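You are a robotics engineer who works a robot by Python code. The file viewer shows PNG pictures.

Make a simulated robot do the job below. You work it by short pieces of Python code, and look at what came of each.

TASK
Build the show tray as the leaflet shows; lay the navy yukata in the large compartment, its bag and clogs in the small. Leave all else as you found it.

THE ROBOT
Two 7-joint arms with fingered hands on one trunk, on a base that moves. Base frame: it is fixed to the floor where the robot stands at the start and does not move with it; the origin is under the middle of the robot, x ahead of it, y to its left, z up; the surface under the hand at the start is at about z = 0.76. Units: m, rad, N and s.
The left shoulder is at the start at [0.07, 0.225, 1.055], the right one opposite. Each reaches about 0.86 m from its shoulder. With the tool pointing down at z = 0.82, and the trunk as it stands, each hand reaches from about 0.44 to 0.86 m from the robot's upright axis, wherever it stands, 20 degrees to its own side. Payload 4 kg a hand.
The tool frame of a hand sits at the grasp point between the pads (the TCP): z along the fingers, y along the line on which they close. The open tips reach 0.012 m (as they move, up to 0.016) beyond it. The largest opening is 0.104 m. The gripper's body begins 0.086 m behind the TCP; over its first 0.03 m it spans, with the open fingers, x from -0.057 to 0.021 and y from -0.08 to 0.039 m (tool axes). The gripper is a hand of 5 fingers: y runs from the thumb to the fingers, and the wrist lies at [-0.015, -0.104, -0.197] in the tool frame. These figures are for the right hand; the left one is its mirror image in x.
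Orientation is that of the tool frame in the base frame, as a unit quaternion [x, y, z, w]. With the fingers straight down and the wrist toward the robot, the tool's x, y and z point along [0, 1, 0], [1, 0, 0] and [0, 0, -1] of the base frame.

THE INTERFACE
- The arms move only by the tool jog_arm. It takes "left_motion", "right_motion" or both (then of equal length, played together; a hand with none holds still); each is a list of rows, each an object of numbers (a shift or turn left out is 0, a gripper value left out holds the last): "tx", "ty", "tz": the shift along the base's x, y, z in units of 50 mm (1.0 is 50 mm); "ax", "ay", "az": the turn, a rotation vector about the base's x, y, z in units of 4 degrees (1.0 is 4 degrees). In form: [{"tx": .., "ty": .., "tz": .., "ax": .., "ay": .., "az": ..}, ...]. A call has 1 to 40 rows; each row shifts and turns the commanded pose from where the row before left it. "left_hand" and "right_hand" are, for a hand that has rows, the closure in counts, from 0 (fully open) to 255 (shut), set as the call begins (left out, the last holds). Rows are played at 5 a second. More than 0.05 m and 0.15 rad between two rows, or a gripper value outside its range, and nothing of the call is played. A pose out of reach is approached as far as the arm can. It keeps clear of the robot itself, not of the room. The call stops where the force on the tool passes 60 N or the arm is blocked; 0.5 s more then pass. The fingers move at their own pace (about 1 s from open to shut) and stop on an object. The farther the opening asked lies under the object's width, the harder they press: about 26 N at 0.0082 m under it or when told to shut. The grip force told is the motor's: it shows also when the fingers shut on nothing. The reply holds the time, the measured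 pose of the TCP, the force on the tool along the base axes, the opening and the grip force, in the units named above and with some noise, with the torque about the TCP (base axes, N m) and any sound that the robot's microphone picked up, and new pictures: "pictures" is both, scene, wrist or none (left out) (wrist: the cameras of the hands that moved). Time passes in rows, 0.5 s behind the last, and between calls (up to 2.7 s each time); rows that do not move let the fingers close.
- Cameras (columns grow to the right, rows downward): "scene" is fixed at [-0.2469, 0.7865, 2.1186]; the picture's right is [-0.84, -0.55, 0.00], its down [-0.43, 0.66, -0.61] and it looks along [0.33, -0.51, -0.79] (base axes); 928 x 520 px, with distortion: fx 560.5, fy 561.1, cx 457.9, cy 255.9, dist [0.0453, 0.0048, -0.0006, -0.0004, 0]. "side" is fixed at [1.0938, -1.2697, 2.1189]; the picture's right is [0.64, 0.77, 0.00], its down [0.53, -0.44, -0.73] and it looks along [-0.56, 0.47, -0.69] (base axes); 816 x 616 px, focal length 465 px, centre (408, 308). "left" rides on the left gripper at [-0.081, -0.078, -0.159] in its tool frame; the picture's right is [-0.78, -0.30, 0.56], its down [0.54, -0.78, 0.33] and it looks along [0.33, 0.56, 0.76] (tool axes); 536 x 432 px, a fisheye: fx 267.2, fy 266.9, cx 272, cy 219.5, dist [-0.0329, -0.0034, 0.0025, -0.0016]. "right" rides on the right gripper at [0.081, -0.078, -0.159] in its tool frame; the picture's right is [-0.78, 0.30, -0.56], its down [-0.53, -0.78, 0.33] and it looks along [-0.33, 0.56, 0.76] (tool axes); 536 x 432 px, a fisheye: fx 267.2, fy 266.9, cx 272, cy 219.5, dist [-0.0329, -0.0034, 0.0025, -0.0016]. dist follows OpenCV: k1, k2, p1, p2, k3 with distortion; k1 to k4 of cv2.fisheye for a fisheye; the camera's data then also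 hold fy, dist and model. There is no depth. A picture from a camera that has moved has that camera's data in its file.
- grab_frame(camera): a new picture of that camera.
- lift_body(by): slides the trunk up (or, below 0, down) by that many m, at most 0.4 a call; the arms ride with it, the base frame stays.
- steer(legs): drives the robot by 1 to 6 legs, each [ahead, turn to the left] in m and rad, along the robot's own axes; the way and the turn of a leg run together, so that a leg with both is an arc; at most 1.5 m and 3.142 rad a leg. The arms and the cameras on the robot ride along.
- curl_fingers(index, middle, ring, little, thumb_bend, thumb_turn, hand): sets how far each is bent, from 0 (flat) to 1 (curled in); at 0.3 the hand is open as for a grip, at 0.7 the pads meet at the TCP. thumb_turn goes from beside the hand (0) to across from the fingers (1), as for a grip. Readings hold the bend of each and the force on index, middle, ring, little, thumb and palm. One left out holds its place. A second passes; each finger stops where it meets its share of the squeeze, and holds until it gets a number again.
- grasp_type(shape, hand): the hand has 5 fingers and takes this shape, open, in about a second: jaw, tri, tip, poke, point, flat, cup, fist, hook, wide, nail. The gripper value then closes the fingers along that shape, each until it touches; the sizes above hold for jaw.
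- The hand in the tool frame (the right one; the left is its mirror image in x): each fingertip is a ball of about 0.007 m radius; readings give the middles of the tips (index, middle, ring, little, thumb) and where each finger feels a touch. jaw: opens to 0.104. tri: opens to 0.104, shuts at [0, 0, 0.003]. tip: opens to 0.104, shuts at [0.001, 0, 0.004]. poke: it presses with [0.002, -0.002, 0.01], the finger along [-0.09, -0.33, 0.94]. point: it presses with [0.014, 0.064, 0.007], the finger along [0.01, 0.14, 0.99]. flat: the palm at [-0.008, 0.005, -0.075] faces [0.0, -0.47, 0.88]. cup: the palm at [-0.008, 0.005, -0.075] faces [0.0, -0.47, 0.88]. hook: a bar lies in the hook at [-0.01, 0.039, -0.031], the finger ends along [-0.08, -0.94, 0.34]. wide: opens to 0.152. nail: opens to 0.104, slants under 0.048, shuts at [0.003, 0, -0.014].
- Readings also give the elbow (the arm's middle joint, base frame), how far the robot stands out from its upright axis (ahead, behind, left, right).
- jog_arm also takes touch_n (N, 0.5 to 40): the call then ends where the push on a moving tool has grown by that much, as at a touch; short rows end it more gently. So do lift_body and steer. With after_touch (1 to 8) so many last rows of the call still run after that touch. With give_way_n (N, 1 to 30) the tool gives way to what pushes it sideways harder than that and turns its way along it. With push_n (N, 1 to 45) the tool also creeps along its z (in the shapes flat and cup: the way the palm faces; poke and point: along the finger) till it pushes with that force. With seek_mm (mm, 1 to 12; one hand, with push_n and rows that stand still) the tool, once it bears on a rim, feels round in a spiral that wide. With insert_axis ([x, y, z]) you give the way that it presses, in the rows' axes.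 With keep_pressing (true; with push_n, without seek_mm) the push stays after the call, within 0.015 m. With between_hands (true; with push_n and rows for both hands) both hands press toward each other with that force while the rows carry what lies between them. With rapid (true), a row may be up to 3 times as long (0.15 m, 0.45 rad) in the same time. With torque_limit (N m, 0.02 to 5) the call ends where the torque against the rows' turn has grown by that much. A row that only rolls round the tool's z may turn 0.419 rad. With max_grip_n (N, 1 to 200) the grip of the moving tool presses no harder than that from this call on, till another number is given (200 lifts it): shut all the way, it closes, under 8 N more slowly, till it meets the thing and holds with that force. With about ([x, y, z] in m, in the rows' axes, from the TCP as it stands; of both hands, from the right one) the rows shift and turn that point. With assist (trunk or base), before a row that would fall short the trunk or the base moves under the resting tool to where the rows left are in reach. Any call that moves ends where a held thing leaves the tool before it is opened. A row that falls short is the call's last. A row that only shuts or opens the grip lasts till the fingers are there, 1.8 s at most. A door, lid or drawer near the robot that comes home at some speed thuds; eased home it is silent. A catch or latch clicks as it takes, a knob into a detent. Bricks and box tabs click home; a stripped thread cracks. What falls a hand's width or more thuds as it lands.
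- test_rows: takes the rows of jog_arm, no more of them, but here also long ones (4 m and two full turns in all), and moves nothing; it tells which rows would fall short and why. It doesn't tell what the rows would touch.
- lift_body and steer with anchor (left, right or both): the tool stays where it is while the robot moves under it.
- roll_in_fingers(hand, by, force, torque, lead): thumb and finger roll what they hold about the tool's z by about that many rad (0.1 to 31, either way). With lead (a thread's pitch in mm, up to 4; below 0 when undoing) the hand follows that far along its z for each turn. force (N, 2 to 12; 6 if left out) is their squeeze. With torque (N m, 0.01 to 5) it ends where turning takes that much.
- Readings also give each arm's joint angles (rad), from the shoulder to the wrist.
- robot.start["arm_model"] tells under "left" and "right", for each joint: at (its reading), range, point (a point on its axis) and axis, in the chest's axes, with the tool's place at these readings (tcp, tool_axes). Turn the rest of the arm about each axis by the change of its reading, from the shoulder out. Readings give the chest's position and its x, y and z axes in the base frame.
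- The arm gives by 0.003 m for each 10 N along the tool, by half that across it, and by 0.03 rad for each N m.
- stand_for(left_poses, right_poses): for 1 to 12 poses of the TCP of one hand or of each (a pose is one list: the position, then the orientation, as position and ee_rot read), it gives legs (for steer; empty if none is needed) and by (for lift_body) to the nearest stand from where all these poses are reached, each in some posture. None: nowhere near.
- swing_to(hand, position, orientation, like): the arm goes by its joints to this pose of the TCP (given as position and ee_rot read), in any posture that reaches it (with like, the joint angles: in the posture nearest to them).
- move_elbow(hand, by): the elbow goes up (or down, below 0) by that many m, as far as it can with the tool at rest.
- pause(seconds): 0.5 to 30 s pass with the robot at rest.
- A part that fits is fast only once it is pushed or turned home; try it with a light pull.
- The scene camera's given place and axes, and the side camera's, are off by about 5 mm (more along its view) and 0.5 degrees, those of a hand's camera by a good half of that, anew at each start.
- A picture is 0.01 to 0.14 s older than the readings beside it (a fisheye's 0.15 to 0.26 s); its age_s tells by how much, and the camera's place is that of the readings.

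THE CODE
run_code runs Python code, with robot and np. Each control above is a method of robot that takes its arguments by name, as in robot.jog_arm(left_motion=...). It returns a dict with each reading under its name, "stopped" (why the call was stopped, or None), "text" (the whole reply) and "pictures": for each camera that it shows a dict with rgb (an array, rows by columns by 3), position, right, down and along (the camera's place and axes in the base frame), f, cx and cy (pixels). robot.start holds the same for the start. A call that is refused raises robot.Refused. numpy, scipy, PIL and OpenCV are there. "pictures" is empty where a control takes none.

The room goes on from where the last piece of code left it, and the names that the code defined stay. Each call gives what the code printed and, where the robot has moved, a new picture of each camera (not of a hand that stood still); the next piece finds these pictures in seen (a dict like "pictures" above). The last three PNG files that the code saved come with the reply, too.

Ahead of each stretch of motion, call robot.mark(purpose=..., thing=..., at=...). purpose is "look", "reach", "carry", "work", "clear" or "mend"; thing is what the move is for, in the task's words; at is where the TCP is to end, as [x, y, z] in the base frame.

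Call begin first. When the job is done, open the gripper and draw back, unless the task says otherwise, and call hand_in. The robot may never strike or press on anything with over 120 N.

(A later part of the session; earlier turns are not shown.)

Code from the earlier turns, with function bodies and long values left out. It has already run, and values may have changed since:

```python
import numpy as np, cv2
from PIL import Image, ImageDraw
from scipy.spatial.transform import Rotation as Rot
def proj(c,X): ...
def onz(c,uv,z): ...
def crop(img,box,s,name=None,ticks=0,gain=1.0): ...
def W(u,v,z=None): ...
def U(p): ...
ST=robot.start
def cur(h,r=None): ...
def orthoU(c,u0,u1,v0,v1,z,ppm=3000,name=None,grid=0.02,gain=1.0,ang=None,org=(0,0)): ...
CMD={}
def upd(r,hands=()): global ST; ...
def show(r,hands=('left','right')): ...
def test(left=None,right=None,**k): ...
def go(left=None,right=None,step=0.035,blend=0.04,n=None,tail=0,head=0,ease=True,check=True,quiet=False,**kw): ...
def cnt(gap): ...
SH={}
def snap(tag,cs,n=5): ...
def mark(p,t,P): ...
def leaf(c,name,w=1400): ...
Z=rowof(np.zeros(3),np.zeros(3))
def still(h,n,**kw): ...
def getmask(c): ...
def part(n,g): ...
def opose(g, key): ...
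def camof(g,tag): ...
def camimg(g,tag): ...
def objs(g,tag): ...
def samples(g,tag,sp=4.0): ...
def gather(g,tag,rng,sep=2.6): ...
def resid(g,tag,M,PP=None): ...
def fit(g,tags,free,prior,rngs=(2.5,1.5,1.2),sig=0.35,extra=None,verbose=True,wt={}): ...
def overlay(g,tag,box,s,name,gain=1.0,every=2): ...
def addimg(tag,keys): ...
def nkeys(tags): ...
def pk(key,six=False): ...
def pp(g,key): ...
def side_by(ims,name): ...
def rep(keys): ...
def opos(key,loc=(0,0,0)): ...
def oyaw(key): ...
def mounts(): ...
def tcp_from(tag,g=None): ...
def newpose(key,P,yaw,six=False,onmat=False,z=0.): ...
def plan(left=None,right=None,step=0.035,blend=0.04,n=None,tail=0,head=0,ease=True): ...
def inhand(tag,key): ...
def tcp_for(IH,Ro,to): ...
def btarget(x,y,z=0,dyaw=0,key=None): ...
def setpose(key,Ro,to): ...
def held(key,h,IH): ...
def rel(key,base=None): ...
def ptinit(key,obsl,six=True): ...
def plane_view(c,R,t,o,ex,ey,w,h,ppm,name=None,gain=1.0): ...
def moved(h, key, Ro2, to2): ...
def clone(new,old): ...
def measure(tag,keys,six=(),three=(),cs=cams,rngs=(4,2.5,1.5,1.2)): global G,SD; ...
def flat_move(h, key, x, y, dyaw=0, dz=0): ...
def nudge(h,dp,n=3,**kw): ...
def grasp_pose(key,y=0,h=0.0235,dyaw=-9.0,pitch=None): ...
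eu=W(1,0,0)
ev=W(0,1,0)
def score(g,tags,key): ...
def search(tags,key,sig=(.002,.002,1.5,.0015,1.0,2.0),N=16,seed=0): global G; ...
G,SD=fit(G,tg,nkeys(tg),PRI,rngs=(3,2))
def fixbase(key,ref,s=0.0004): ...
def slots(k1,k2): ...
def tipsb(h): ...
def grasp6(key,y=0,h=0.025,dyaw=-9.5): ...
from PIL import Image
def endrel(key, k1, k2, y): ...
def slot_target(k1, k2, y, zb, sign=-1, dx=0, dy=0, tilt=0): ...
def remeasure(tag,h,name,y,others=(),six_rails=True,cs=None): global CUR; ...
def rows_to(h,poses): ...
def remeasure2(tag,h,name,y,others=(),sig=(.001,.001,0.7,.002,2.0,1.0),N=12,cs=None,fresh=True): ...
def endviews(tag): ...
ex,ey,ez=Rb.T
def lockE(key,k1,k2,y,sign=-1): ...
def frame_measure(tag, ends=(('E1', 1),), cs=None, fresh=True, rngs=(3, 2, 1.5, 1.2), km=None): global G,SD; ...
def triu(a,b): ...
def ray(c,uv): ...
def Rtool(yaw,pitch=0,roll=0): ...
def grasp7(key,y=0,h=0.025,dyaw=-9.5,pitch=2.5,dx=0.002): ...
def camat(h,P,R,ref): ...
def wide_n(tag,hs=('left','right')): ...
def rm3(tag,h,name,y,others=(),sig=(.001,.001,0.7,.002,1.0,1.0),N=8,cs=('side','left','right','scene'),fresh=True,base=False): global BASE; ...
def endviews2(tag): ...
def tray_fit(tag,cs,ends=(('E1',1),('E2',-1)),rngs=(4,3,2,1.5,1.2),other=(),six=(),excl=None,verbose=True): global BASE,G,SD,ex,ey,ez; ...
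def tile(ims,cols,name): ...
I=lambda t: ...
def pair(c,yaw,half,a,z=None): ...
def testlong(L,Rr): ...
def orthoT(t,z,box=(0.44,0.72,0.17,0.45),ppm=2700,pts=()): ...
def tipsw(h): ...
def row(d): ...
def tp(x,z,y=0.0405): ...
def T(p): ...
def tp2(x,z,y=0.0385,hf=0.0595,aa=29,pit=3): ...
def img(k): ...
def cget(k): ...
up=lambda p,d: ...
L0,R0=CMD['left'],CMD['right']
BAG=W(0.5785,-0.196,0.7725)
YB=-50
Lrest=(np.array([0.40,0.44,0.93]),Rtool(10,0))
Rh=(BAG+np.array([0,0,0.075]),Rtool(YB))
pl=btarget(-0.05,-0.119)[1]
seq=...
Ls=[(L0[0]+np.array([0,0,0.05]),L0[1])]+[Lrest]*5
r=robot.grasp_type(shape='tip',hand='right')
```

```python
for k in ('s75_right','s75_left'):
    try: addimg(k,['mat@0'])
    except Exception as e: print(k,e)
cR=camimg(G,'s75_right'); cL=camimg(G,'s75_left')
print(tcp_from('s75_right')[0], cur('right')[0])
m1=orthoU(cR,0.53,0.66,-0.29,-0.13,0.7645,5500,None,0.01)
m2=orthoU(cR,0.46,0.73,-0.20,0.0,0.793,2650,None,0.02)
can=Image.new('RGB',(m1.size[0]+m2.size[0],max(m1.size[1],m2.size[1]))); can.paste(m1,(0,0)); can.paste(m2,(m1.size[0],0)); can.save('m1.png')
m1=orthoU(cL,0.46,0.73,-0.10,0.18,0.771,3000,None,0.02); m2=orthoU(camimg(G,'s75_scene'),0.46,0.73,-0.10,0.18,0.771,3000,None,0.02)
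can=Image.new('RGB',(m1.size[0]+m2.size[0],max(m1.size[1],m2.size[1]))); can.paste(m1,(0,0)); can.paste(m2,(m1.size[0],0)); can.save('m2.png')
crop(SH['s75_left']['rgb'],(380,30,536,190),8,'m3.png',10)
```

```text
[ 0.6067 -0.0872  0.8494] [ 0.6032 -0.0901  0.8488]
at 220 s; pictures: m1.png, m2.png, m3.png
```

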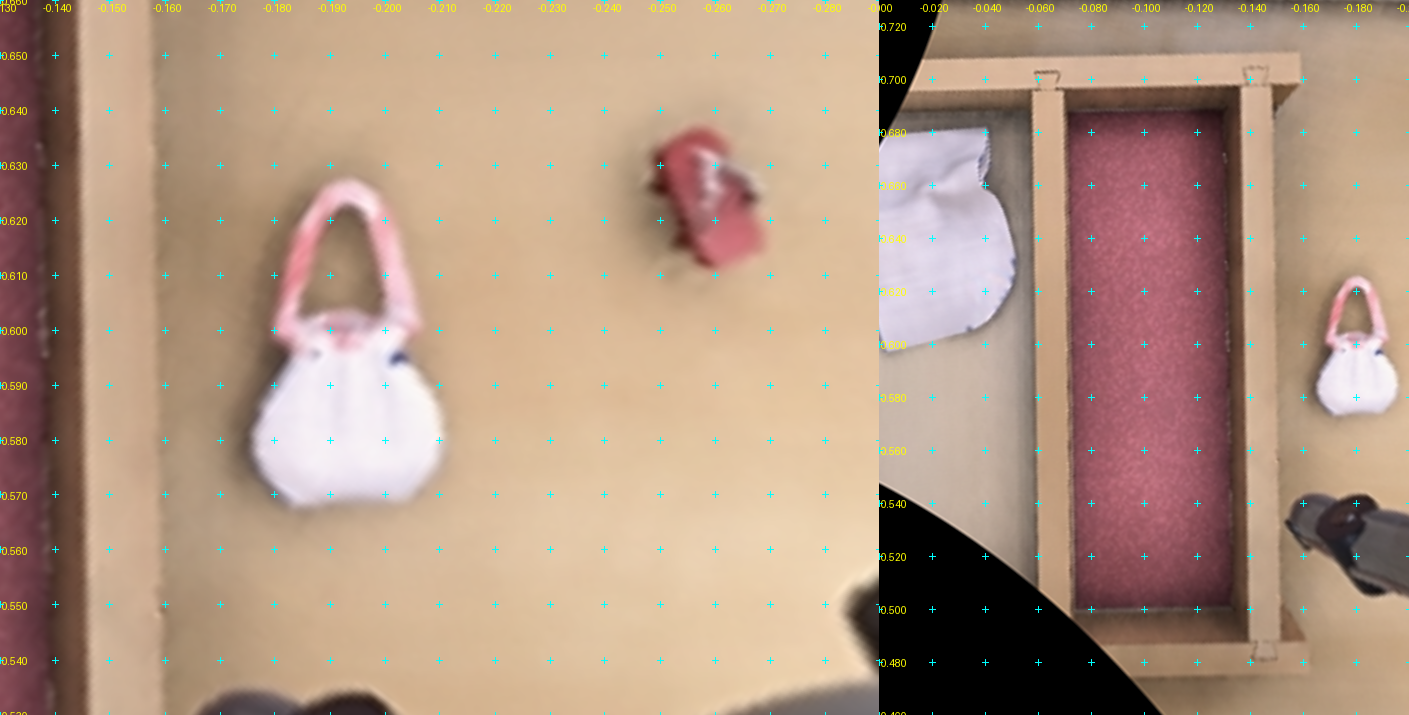

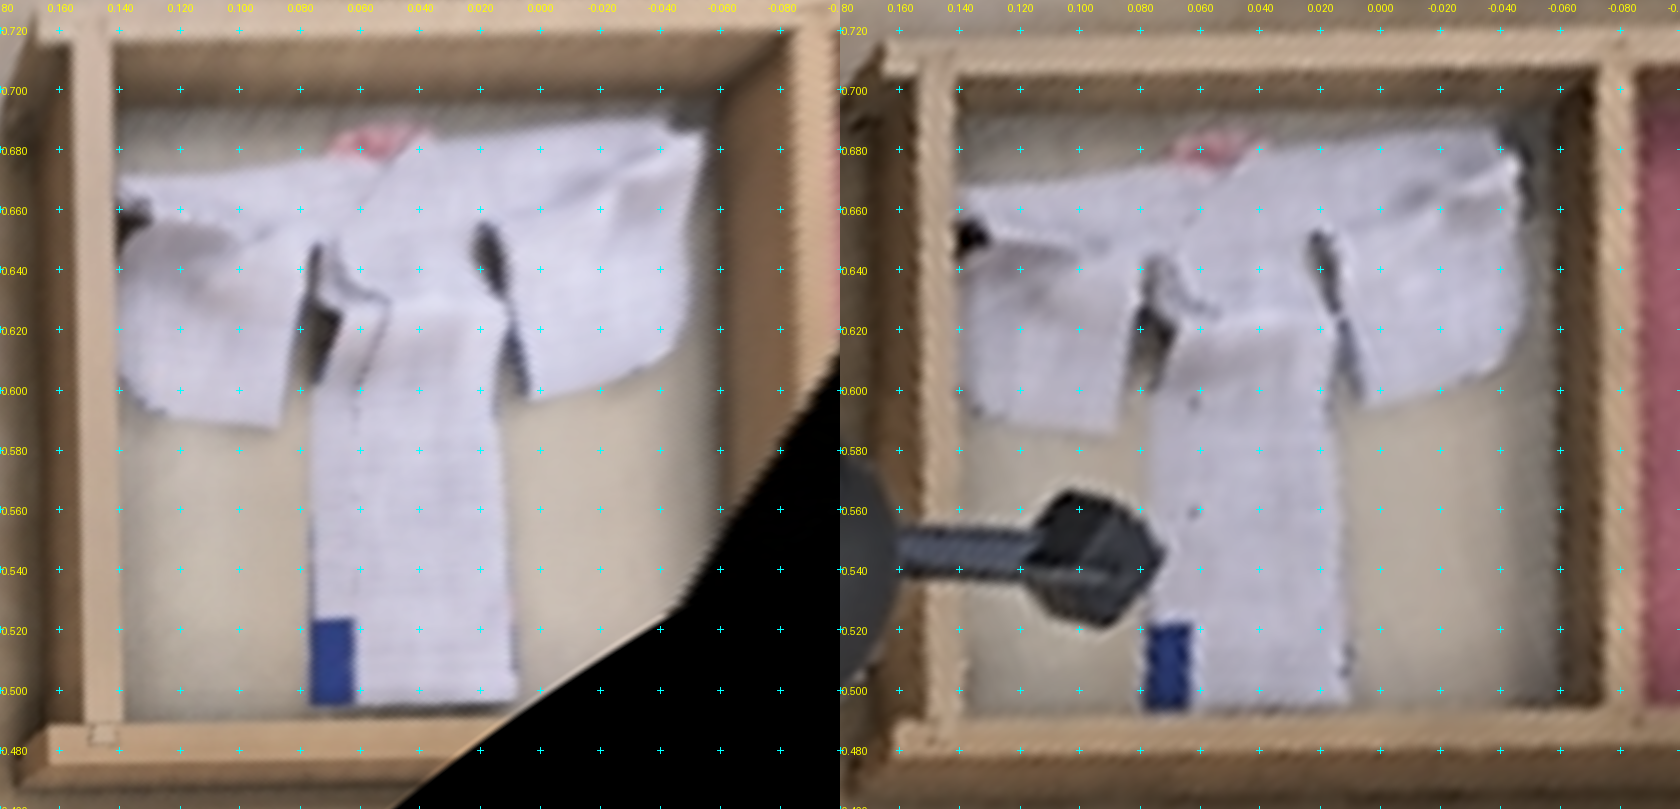

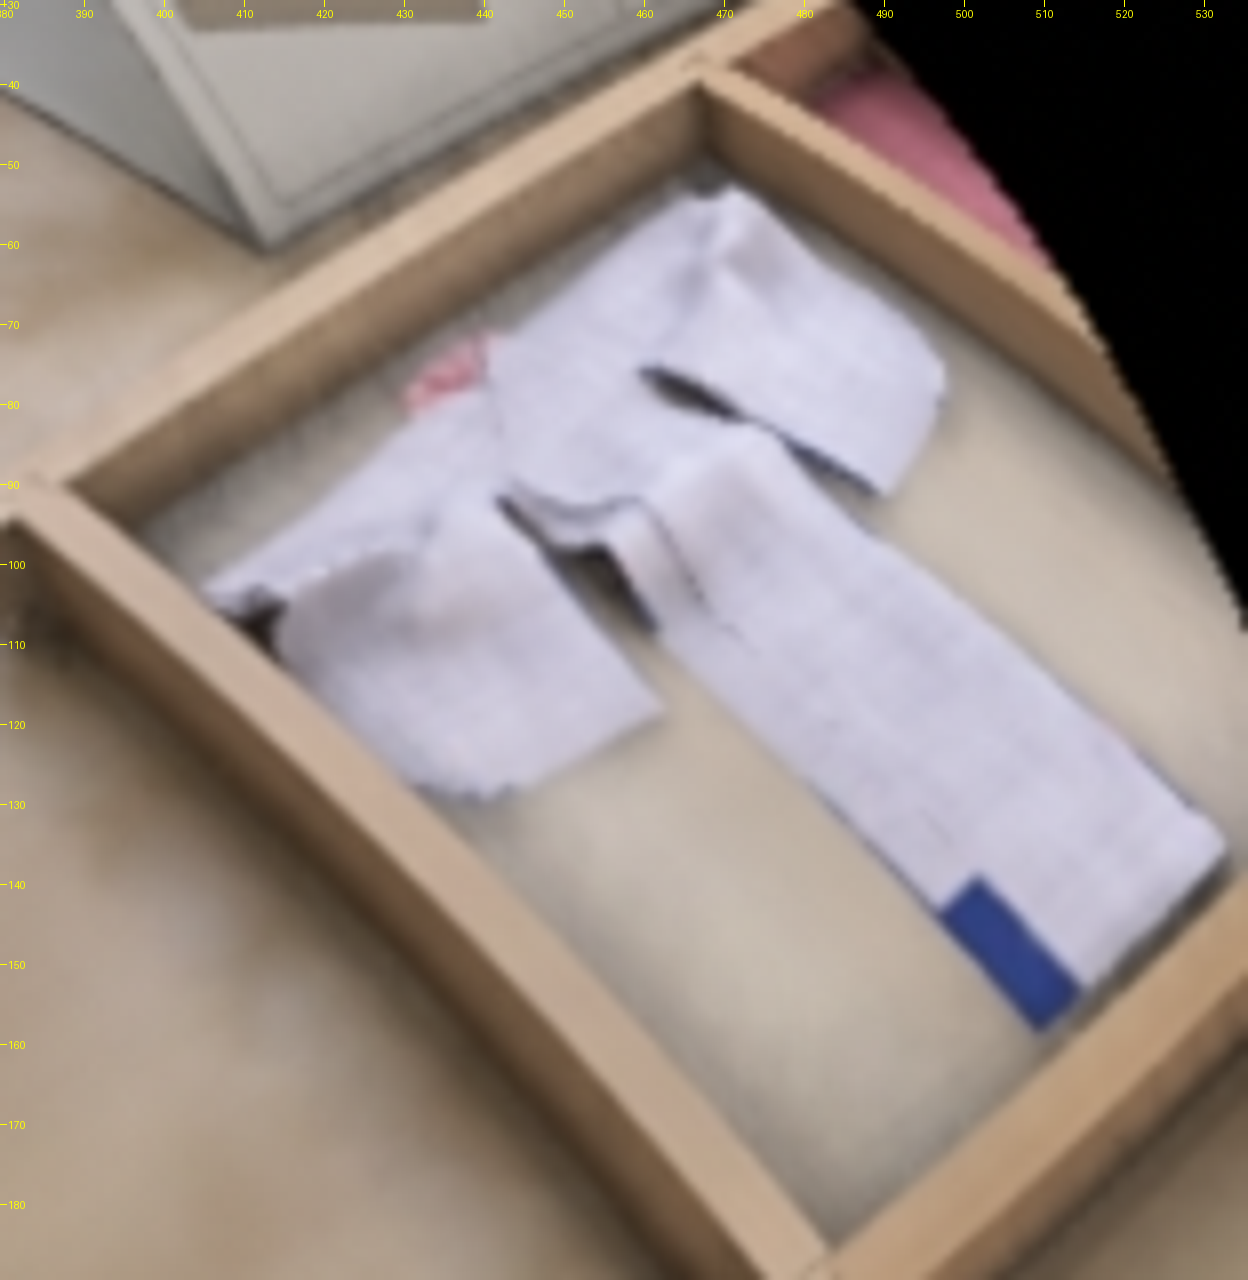

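```python
Pv,Rv=tcp_from('s75_right'); Pr,Rr_=cur('right')
print(Pv,Pr, np.degrees(Rot.from_matrix(Rv@Rr_.T).as_rotvec()))
c0=SH['s75_right']; print('raw cam',c0['position'],'cal cam',cR['position'], 'st',c0['st']['right_position'])
print('raw in tool',Rr_.T@(np.array(c0['position'])-Pr),'cal in tool',Rv.T@(cR['position']-Pv))
tips=np.array(ST['right_fingertips'])@Rv.T+Pv
im=img('s75_right').resize((536*3,432*3),Image.LANCZOS); d=ImageDraw.Draw(im)
def circ(d,c,p,rad,s,col):
    uv=np.array(proj(c,p)).ravel(); dist=np.linalg.norm(p-c['position']); rr=rad/dist*267*s
    d.ellipse([(uv[0]+.5)*s-rr,(uv[1]+.5)*s-rr,(uv[0]+.5)*s+rr,(uv[1]+.5)*s+rr],outline=col)
for p in tips: circ(d,cR,p,0.007,3,(0,255,0))
for sgn in (1,-1): circ(d,cR,np.array([Pv[0],Pv[1],0.7665])+Rv[:,1]*sgn*0.0295,0.007,3,(0,0,255))
im.crop((450,500,1150,1200)).resize((1400,1400),Image.LANCZOS).save('m1.png')
import dis
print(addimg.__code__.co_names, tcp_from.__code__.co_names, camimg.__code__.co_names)
```

```text
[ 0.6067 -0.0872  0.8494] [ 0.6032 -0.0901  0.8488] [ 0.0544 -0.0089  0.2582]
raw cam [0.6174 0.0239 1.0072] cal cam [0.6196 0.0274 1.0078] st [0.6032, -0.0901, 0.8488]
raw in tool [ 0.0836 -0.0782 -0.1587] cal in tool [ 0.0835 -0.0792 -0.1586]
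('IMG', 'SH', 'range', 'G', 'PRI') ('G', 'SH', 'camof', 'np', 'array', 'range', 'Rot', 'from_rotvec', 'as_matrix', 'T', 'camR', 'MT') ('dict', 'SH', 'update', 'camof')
at 220 s; pictures: m1.png
```

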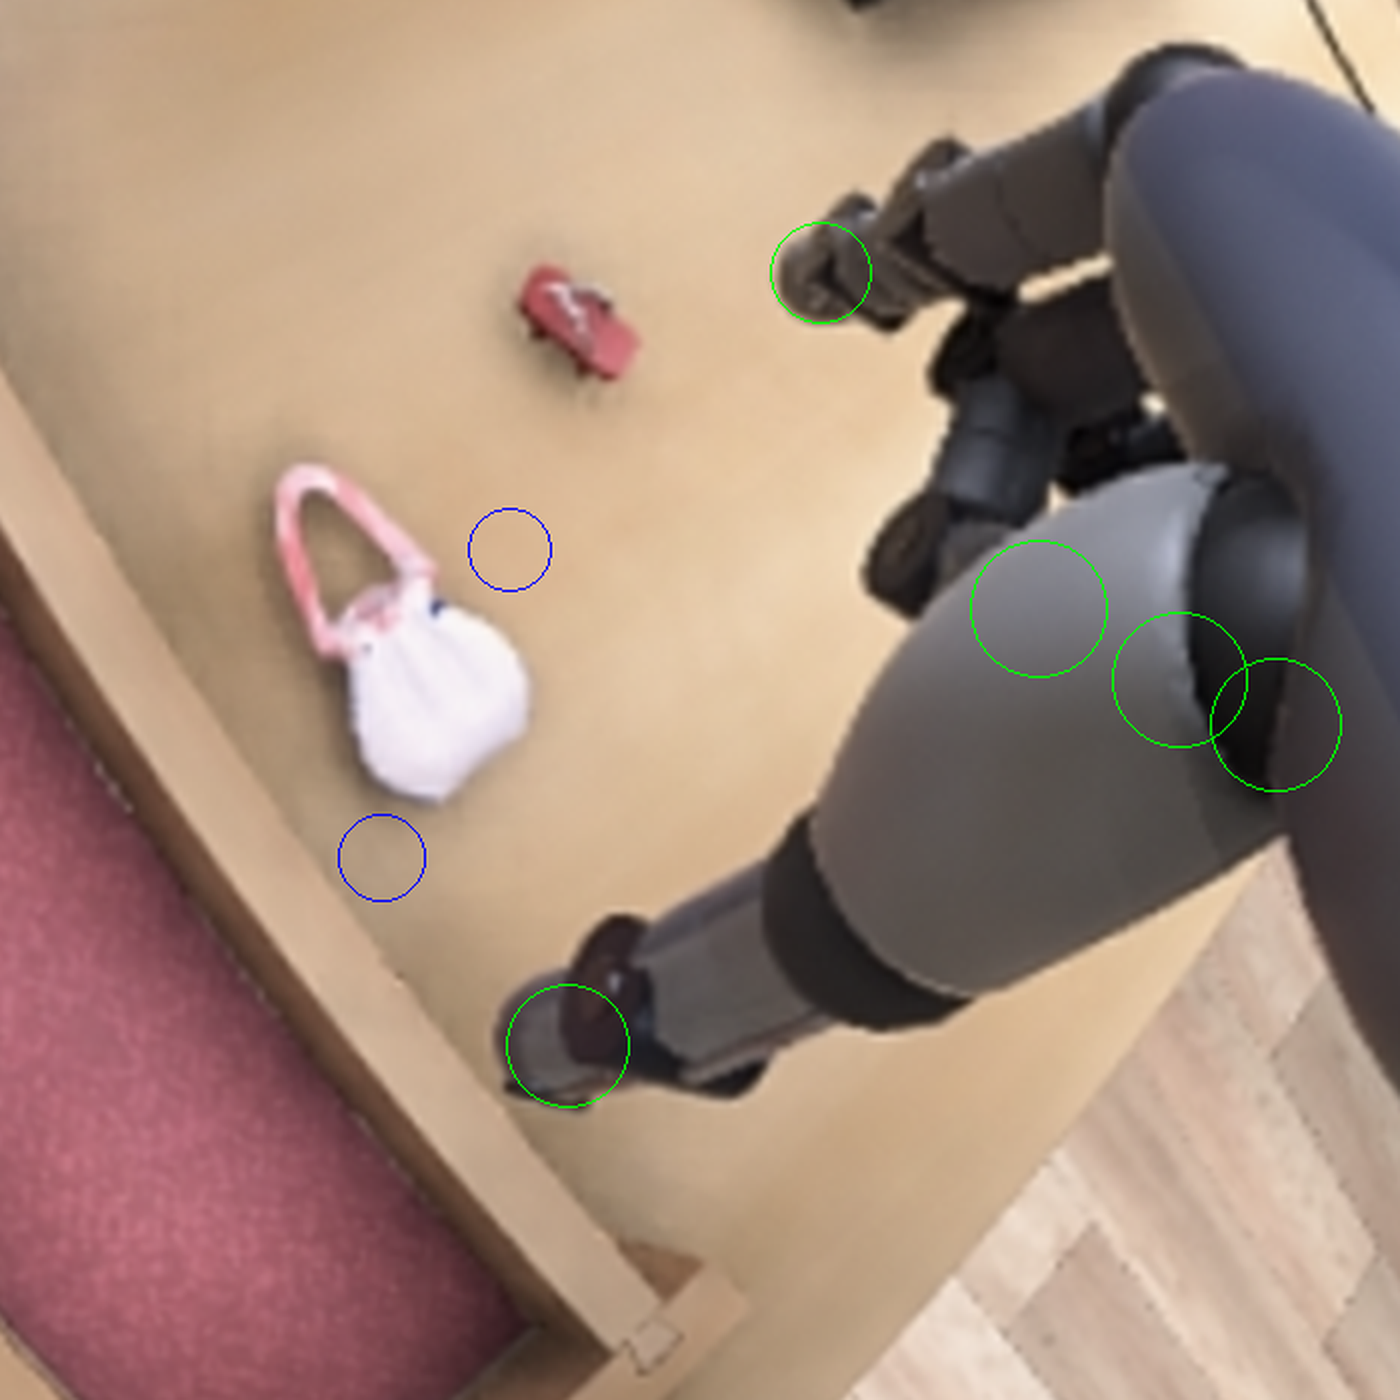

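```python
Pc,Rc=CMD['right']
mark('reach','bag',[Pc[0],Pc[1],0.7735])
r=go(right=[(np.array([Pc[0],Pc[1],0.7805]),Rc)],n=8,right_hand=145)
print(r['right_fingertips'])
snap('s76',['right'],3); addimg('s76_right',['mat@0']); cR=camimg(G,'s76_right'); Pv,Rv=tcp_from('s76_right')
tips=np.array(ST['right_fingertips'])@Rv.T+Pv
print(np.round([U(p) for p in tips],4))
m1=orthoU(cR,0.54,0.64,-0.25,-0.13,0.7645,7000,None,0.01); d=ImageDraw.Draw(m1)
for p in tips[[0,4]]:
    u=U(p); X,Y=(-0.13-u[1])*7000,(0.64-u[0])*7000; d.ellipse([X-49,Y-49,X+49,Y+49],outline=(0,0,255))
m1.save('m1.png'); img('s76_right').crop((130,130,400,400)).resize((1080,1080),Image.LANCZOS).save('m2.png')
```

```text
> right joints allow a turn about the tool's z of: [0.873, -1.745]
right uvz [ 0.5778 -0.197   0.7807] yaw -50.12 err mm [-0.7 -1.   0.2] rot [-0.13  0.09 -0.12] F [ 0.1 -0.6 -0.1] M [ 0.01  0.02 -0.03] gap 0.0443 grip 0.0 [0.0, 0.1, 0.0, 0.0, 0.0, 0.0] elbow [ 0.39 -0.39  1.02]
t 222.4 base [0.0459, 0.0006, 0.404] chest z 1.174
[[-0.0007, 0.0292, 0.0035], [-0.0084, -0.0041, -0.0468], [-0.0255, -0.0068, -0.0544], [-0.0366, -0.0078, -0.0606], [0.0004, -0.0299, 0.0036]]
[[ 0.5942 -0.2217  0.778 ]
 [ 0.5711 -0.1964  0.8283]
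 [ 0.5549 -0.2025  0.8359]
 [ 0.5448 -0.2072  0.8422]
 [ 0.5658 -0.1698  0.7778]]
at 222 s; pictures: scene, right, side, m1.png, m2.png
```

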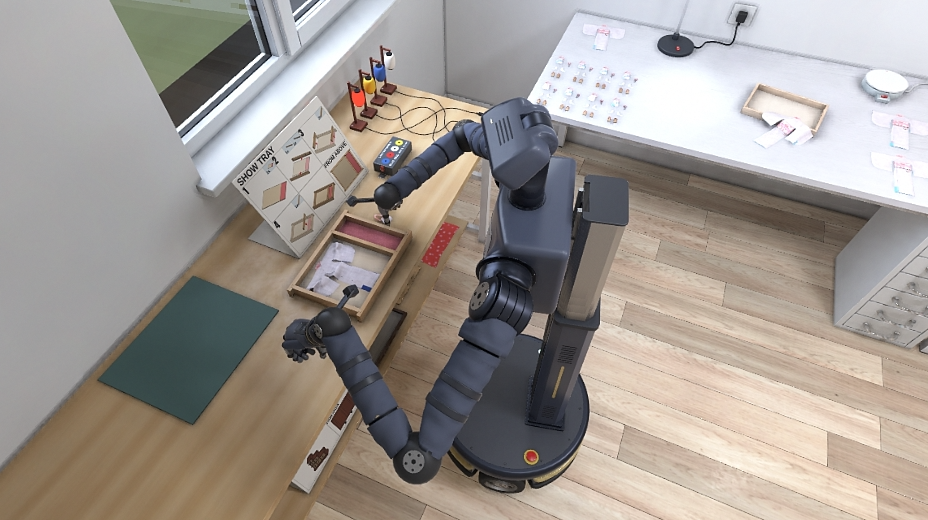

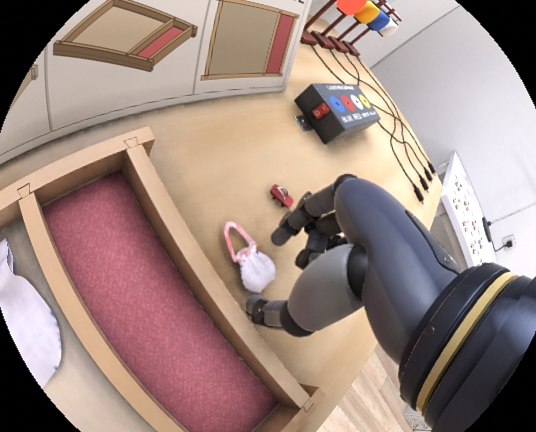

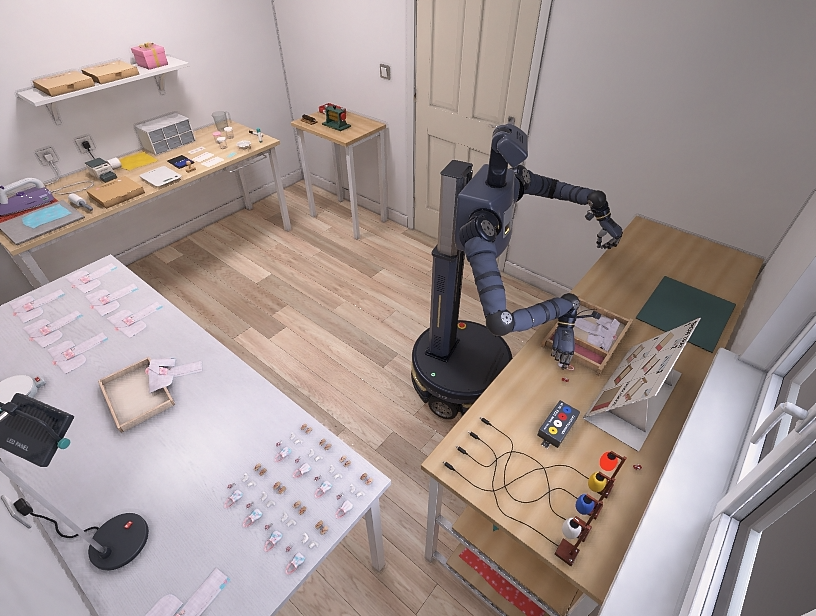

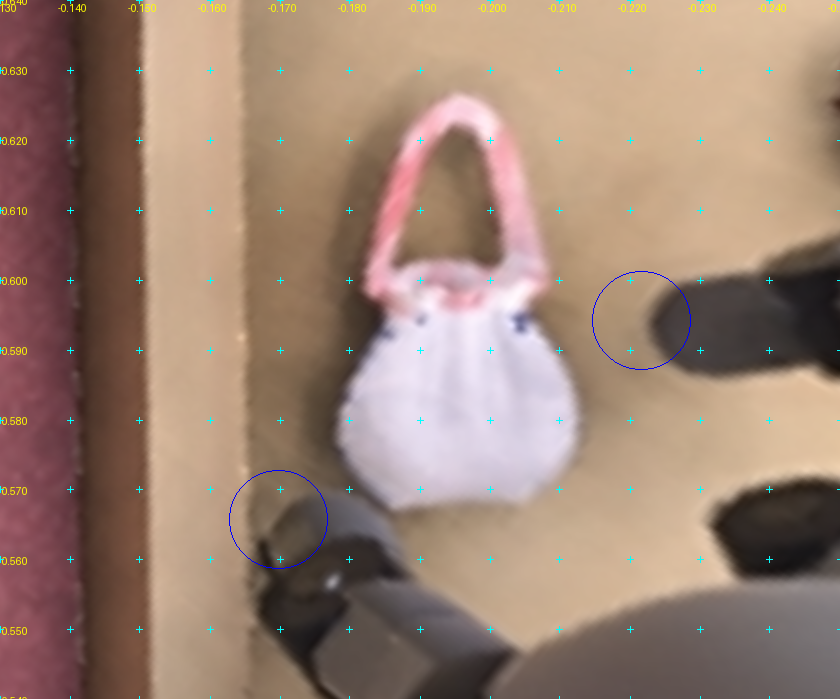

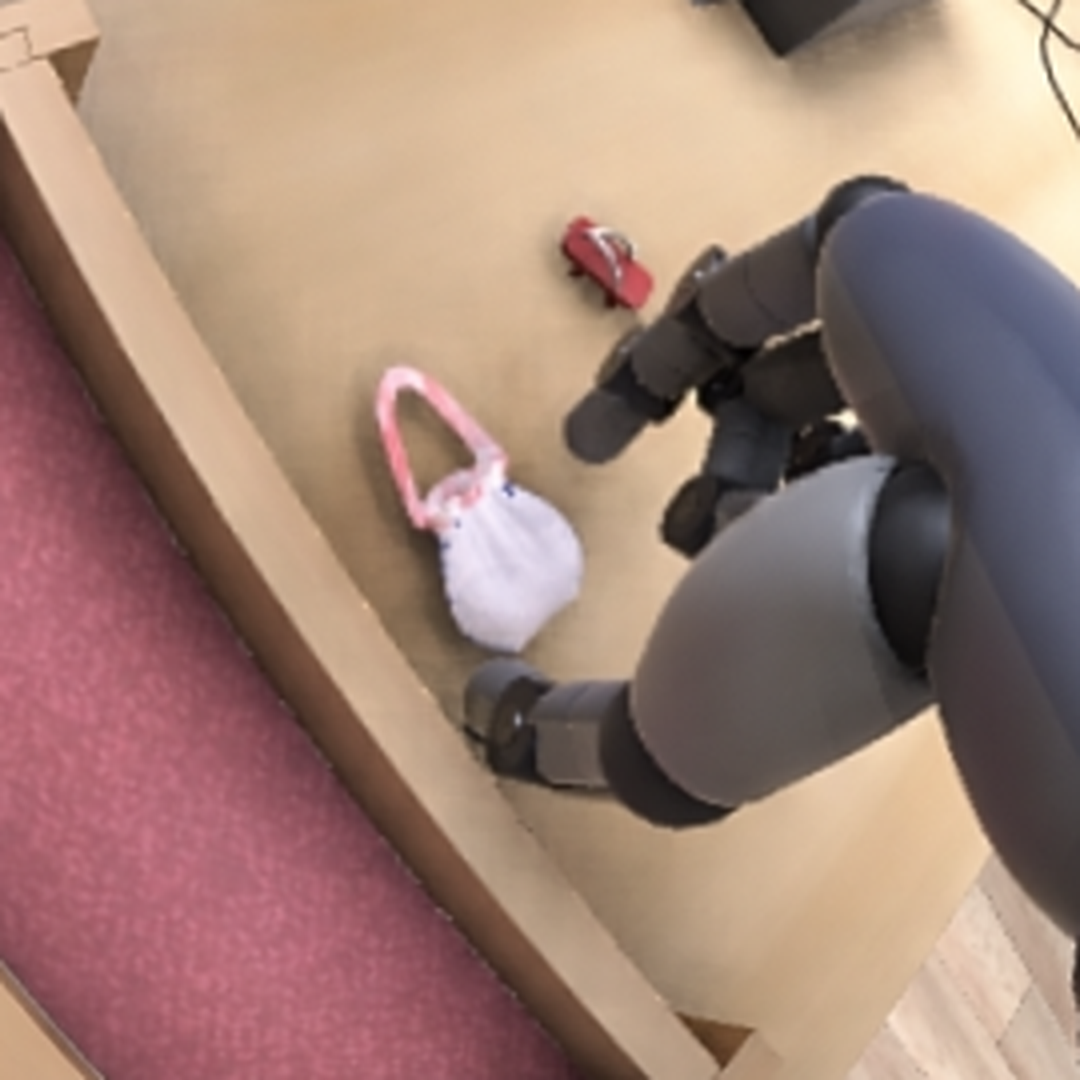

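```python
def ontoolx(c,uv,x,Pv,Rv):
    dr=np.array(ray(c,uv)).ravel()[-3:]; o=Rv.T@(c['position']-Pv); dd=Rv.T@dr; s=(x-o[0])/dd[0]; return o+s*dd
print(ray(cR,(257,308)))
for nm,px,x in (('IP disc',(510,718),0.009),('IP outer',(500,772),0.009),('nail',(468,738),0.003),('prox near outer',(545,785),0.007),('prox top outer',(605,790),0.007),('MCP outer',(680,826),0.0),('idx DIP',(625,350),0.008),('idx PIP',(705,262),0.008)):
    p=ontoolx(cR,(130+px[0]/4-0.5,130+px[1]/4-0.5),x,Pv,Rv); print(nm,p.round(4),U(Pv+Rv@p).round(4))
for px in ((430,690),(520,812),(300,500)):
    print(U(onz(cR,(130+px[0]/4-0.5,130+px[1]/4-0.5),0.793)))
```

```text
[[-0.1839 -0.4873 -0.8537]]
IP disc [ 0.009  -0.0382 -0.0177] [ 0.5692 -0.1583  0.799 ]
IP outer [ 0.009  -0.0473 -0.0204] [ 0.5647 -0.1504  0.8017]
nail [ 0.003  -0.0381  0.0058] [ 0.564  -0.1615  0.7755]
prox near outer [ 0.007  -0.0486 -0.0304] [ 0.5623 -0.1502  0.8118]
prox top outer [ 0.007  -0.0495 -0.0451] [ 0.5619 -0.1494  0.8264]
MCP outer [ 0.     -0.0521 -0.0533] [ 0.5546 -0.1506  0.8347]
idx DIP [ 0.008   0.0374 -0.0115] [ 0.6059 -0.2244  0.793 ]
idx PIP [ 0.008   0.05   -0.0306] [ 0.6122 -0.2353  0.8121]
[ 0.5791 -0.1526  0.793 ]
[ 0.5542 -0.1532  0.793 ]
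[ 0.6141 -0.1517  0.793 ]
at 222 s; pictures: none, as the robot has not moved
```

```python
Pc,Rc=CMD['right']; Rn=Rtool(-42)
P1=Pc+eu*0.0009-ev*0.0014
poses=[(Pc+(P1-Pc)*0.5+np.array([0,0,-0.0005]),Rtool(-46)),(P1+np.array([0,0,-0.0015]),Rn),(P1+np.array([0,0,-0.005]),Rn),(P1+np.array([0,0,-0.008]),Rn),(P1+np.array([0,0,-0.0102]),Rn)]
r=robot.jog_arm(right_motion=rows_to('right',poses),right_hand=154,touch_n=2.5)
CMD['right']=poses[-1]; upd(r); print(r['stopped']); show(r,['right']); print(r['right_fingertips'])
snap('s77',['right'],3)
img('s77_right').crop((130,130,400,400)).resize((1080,1080),Image.LANCZOS).save('m2.png')
```

```text
stopped in row 5 (right hand): the force on the tool changed by as much as was asked; the commanded pose now lies on the row's line, as far along as the tool got
STOPPED: stopped in row 5 (right hand): the force on the tool changed by as much as was asked; the commanded pose now lies on the row's line, as far along as the tool got
  > right joints allow a turn about the tool's z of: [1.047, -1.571]
  > stopped in row 5 (right hand): the force on the tool changed by as much as was asked; the commanded pose now lies on the row's line, as far along as the tool got
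right uvz [ 0.5793 -0.1973  0.7712] yaw -42.20 err mm [-0.1  0.1  0.9] rot [-0.17  0.2  -0.2 ] F [ 0.1 -0.   0.8] M [-0.04 -0.02  0.01] gap 0.0414 grip 0.1 [0.7, 0.0, 0.0, 0.1, 0.0, 0.1] elbow [ 0.38 -0.4   1.02]
t 224.1 base [0.0459, 0.0006, 0.404] chest z 1.1742
[[0.0003, 0.0275, 0.0043], [-0.0084, -0.0041, -0.0468], [-0.0255, -0.0068, -0.0544], [-0.0358, -0.0078, -0.0624], [0.0007, -0.0274, 0.0028]]
at 224 s; pictures: scene, right, side, m2.png
```

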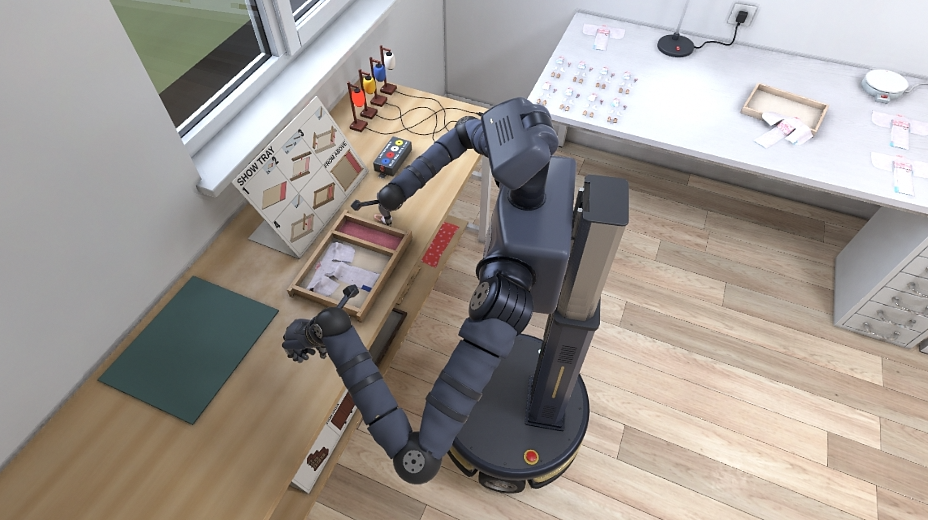

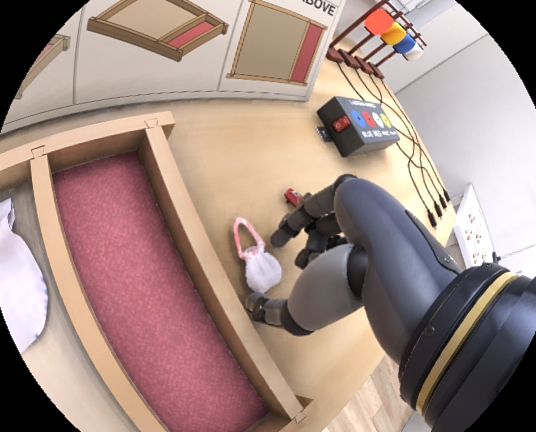

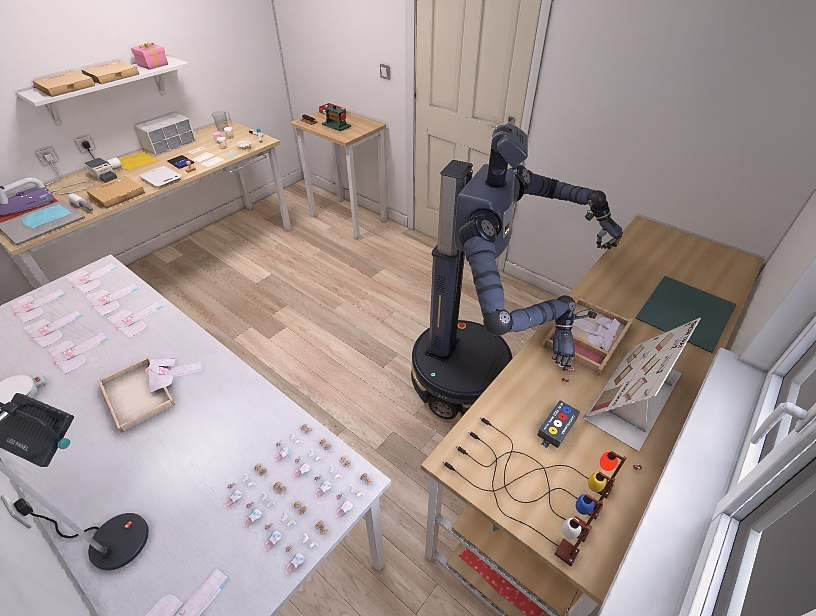

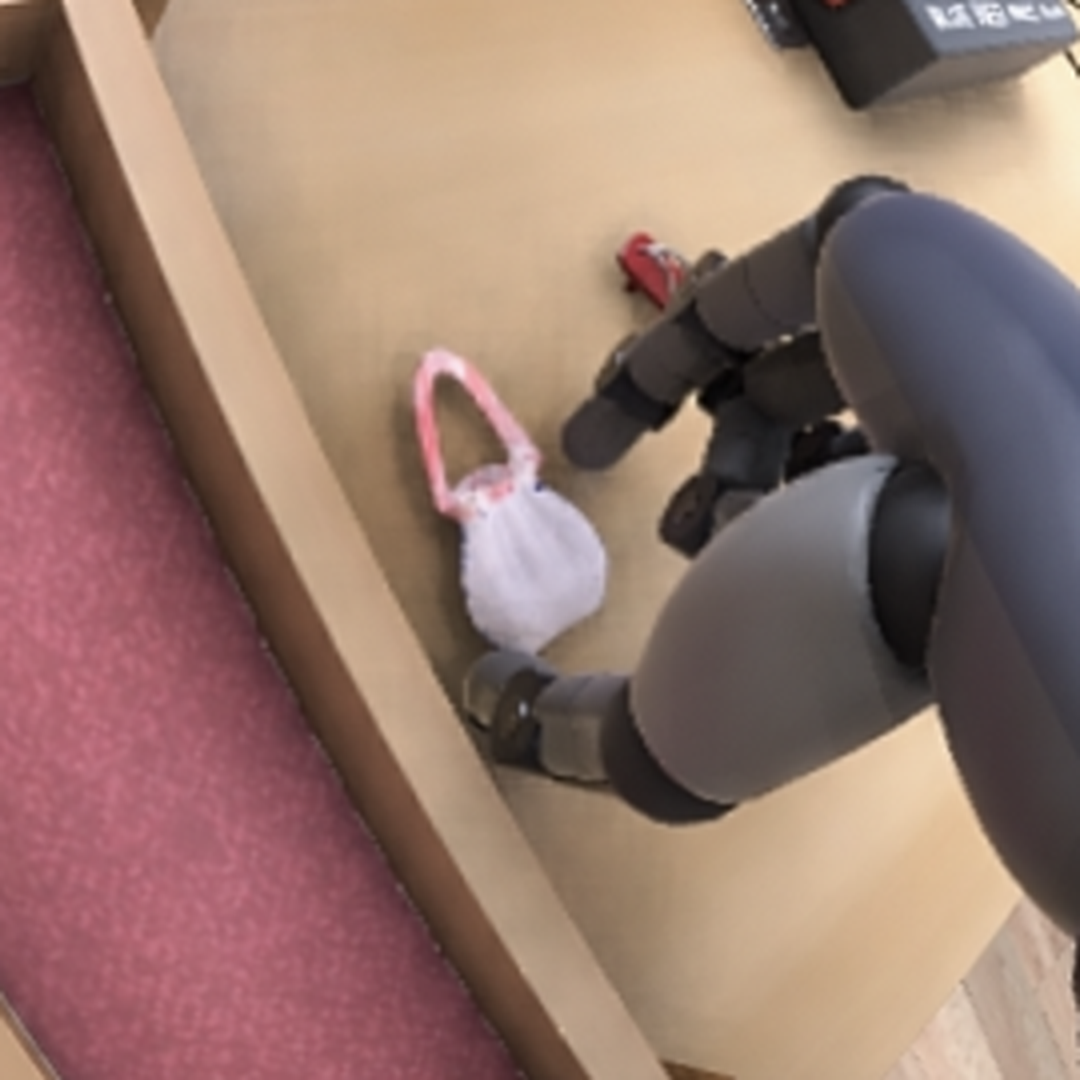

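```python
CMD['right']=(np.array([CMD['right'][0][0],CMD['right'][0][1],0.7707]),CMD['right'][1])
mark('reach','bag',CMD['right'][0])
r=robot.jog_arm(right_motion=[Z]*3,right_hand=255,max_grip_n=5); upd(r); print(r['stopped']); show(r,['right']); print(r['right_fingertips'])
snap('s78',['right'],3)
img('s78_right').crop((130,130,400,400)).resize((1080,1080),Image.LANCZOS).save('m2.png')
```

```text
None
  > right joints allow a turn about the tool's z of: [1.047, -1.571]
right uvz [ 0.5795 -0.1975  0.7723] yaw -42.35 err mm [ 0.1 -0.1  1.6] rot [-0.14  0.08 -0.35] F [-0.3 -0.4  3.1] M [ 0.    0.01 -0.02] gap 0.0002 grip 0.1 [0.3, 0.1, 0.1, 0.0, 0.1, 0.1] elbow [ 0.38 -0.4   1.02]
t 225.8 base [0.0459, 0.0006, 0.404] chest z 1.1742
[[0.0, 0.008, 0.0056], [-0.0084, -0.0041, -0.0468], [-0.0255, -0.0068, -0.0544], [-0.0358, -0.0078, -0.0624], [0.0002, -0.0119, 0.0034]]
at 226 s; pictures: scene, right, side, m2.png
```

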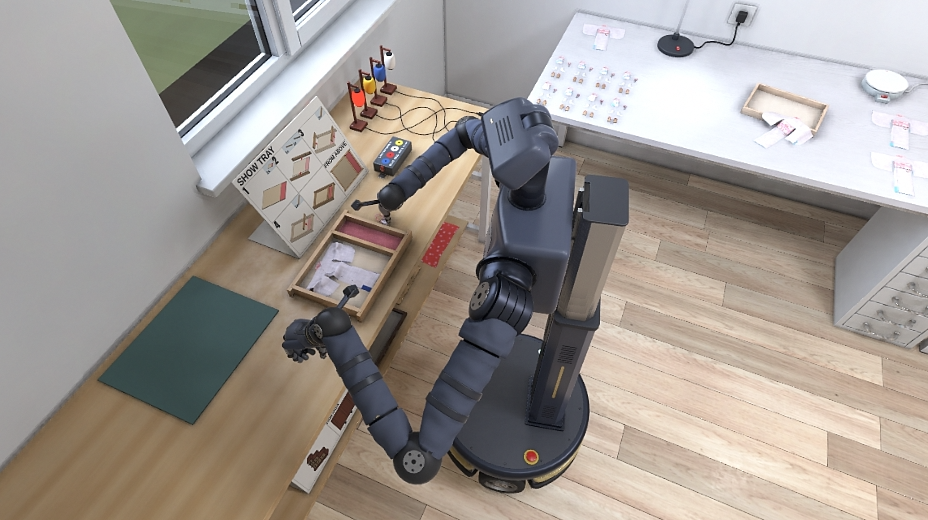

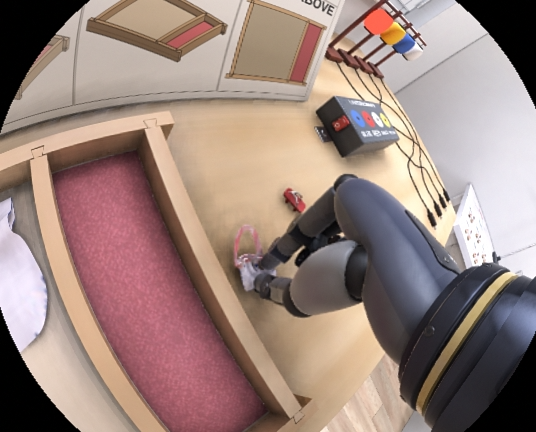

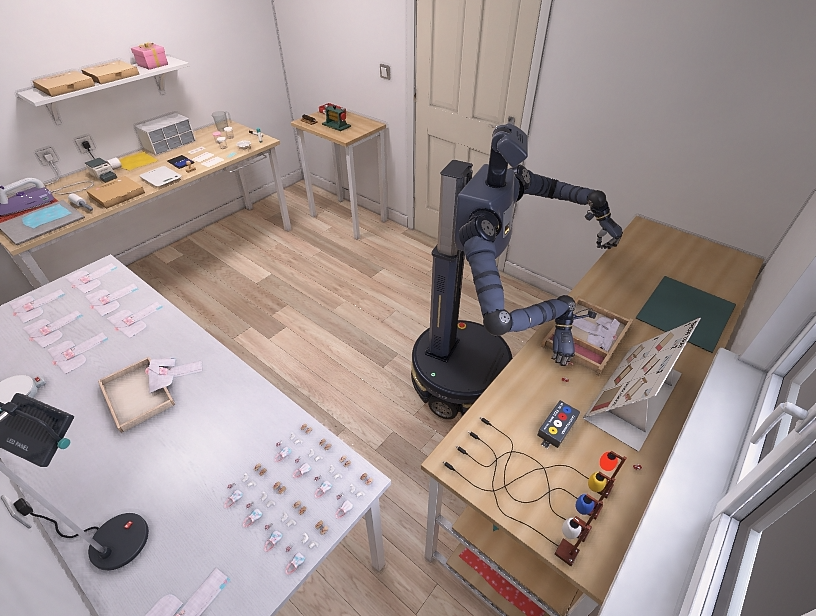

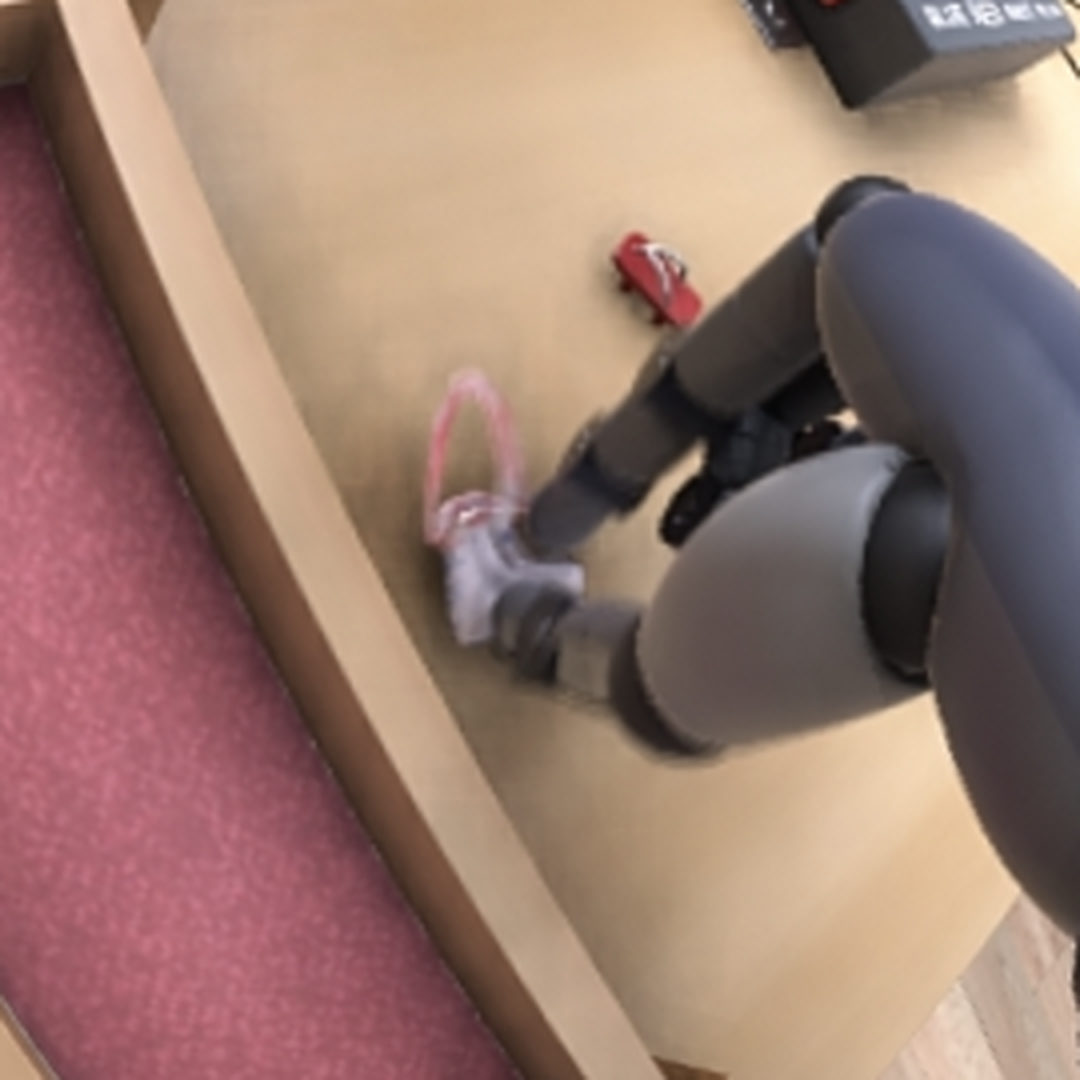

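```python
Pc,Rc=CMD['right']
mark('carry','bag',Pc+np.array([0,0,0.07]))
poses=[(Pc,Rc)]+[(Pc+np.array([0,0,z]),Rc) for z in (0.004,0.012,0.024,0.040,0.056,0.066,0.070)]
r=robot.jog_arm(right_motion=rows_to('right',poses)); CMD['right']=poses[-1]; upd(r); print(r['stopped']); show(r,['right']); print(r['right_fingertips'])
snap('s79',['right','scene','side','left'],3)
img('s79_right').crop((130,130,400,400)).resize((1080,1080),Image.LANCZOS).save('m2.png')
a=img('s79_side').crop((530,310,610,400)).resize((800,900),Image.LANCZOS); b=img('s79_scene').crop((345,160,425,250)).resize((800,900),Image.LANCZOS)
can=Image.new('RGB',(1600,900)); can.paste(a,(0,0)); can.paste(b,(800,0)); can.save('m1.png')
```

```text
None
  > right joints allow a turn about the tool's z of: [0.873, -4.887]
right uvz [ 0.5787 -0.1968  0.842 ] yaw -42.20 err mm [-0.7  0.6  1.3] rot [-0.17  0.2  -0.2 ] F [-0.5  0.3  0.3] M [-0.04 -0.01 -0.01] gap 0.0 grip 5.0 [0.0, 0.0, 0.0, 0.0, 0.0, 0.1] elbow [ 0.39 -0.41  1.04]
t 228.2 base [0.0459, 0.0006, 0.404] chest z 1.1742
[[0.0019, 0.0039, 0.0043], [-0.0089, -0.0032, -0.0569], [-0.025, -0.0049, -0.0637], [-0.0373, -0.0063, -0.0689], [-0.0012, -0.0039, 0.003]]
at 228 s; pictures: scene, right, side, m2.png, m1.png
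```

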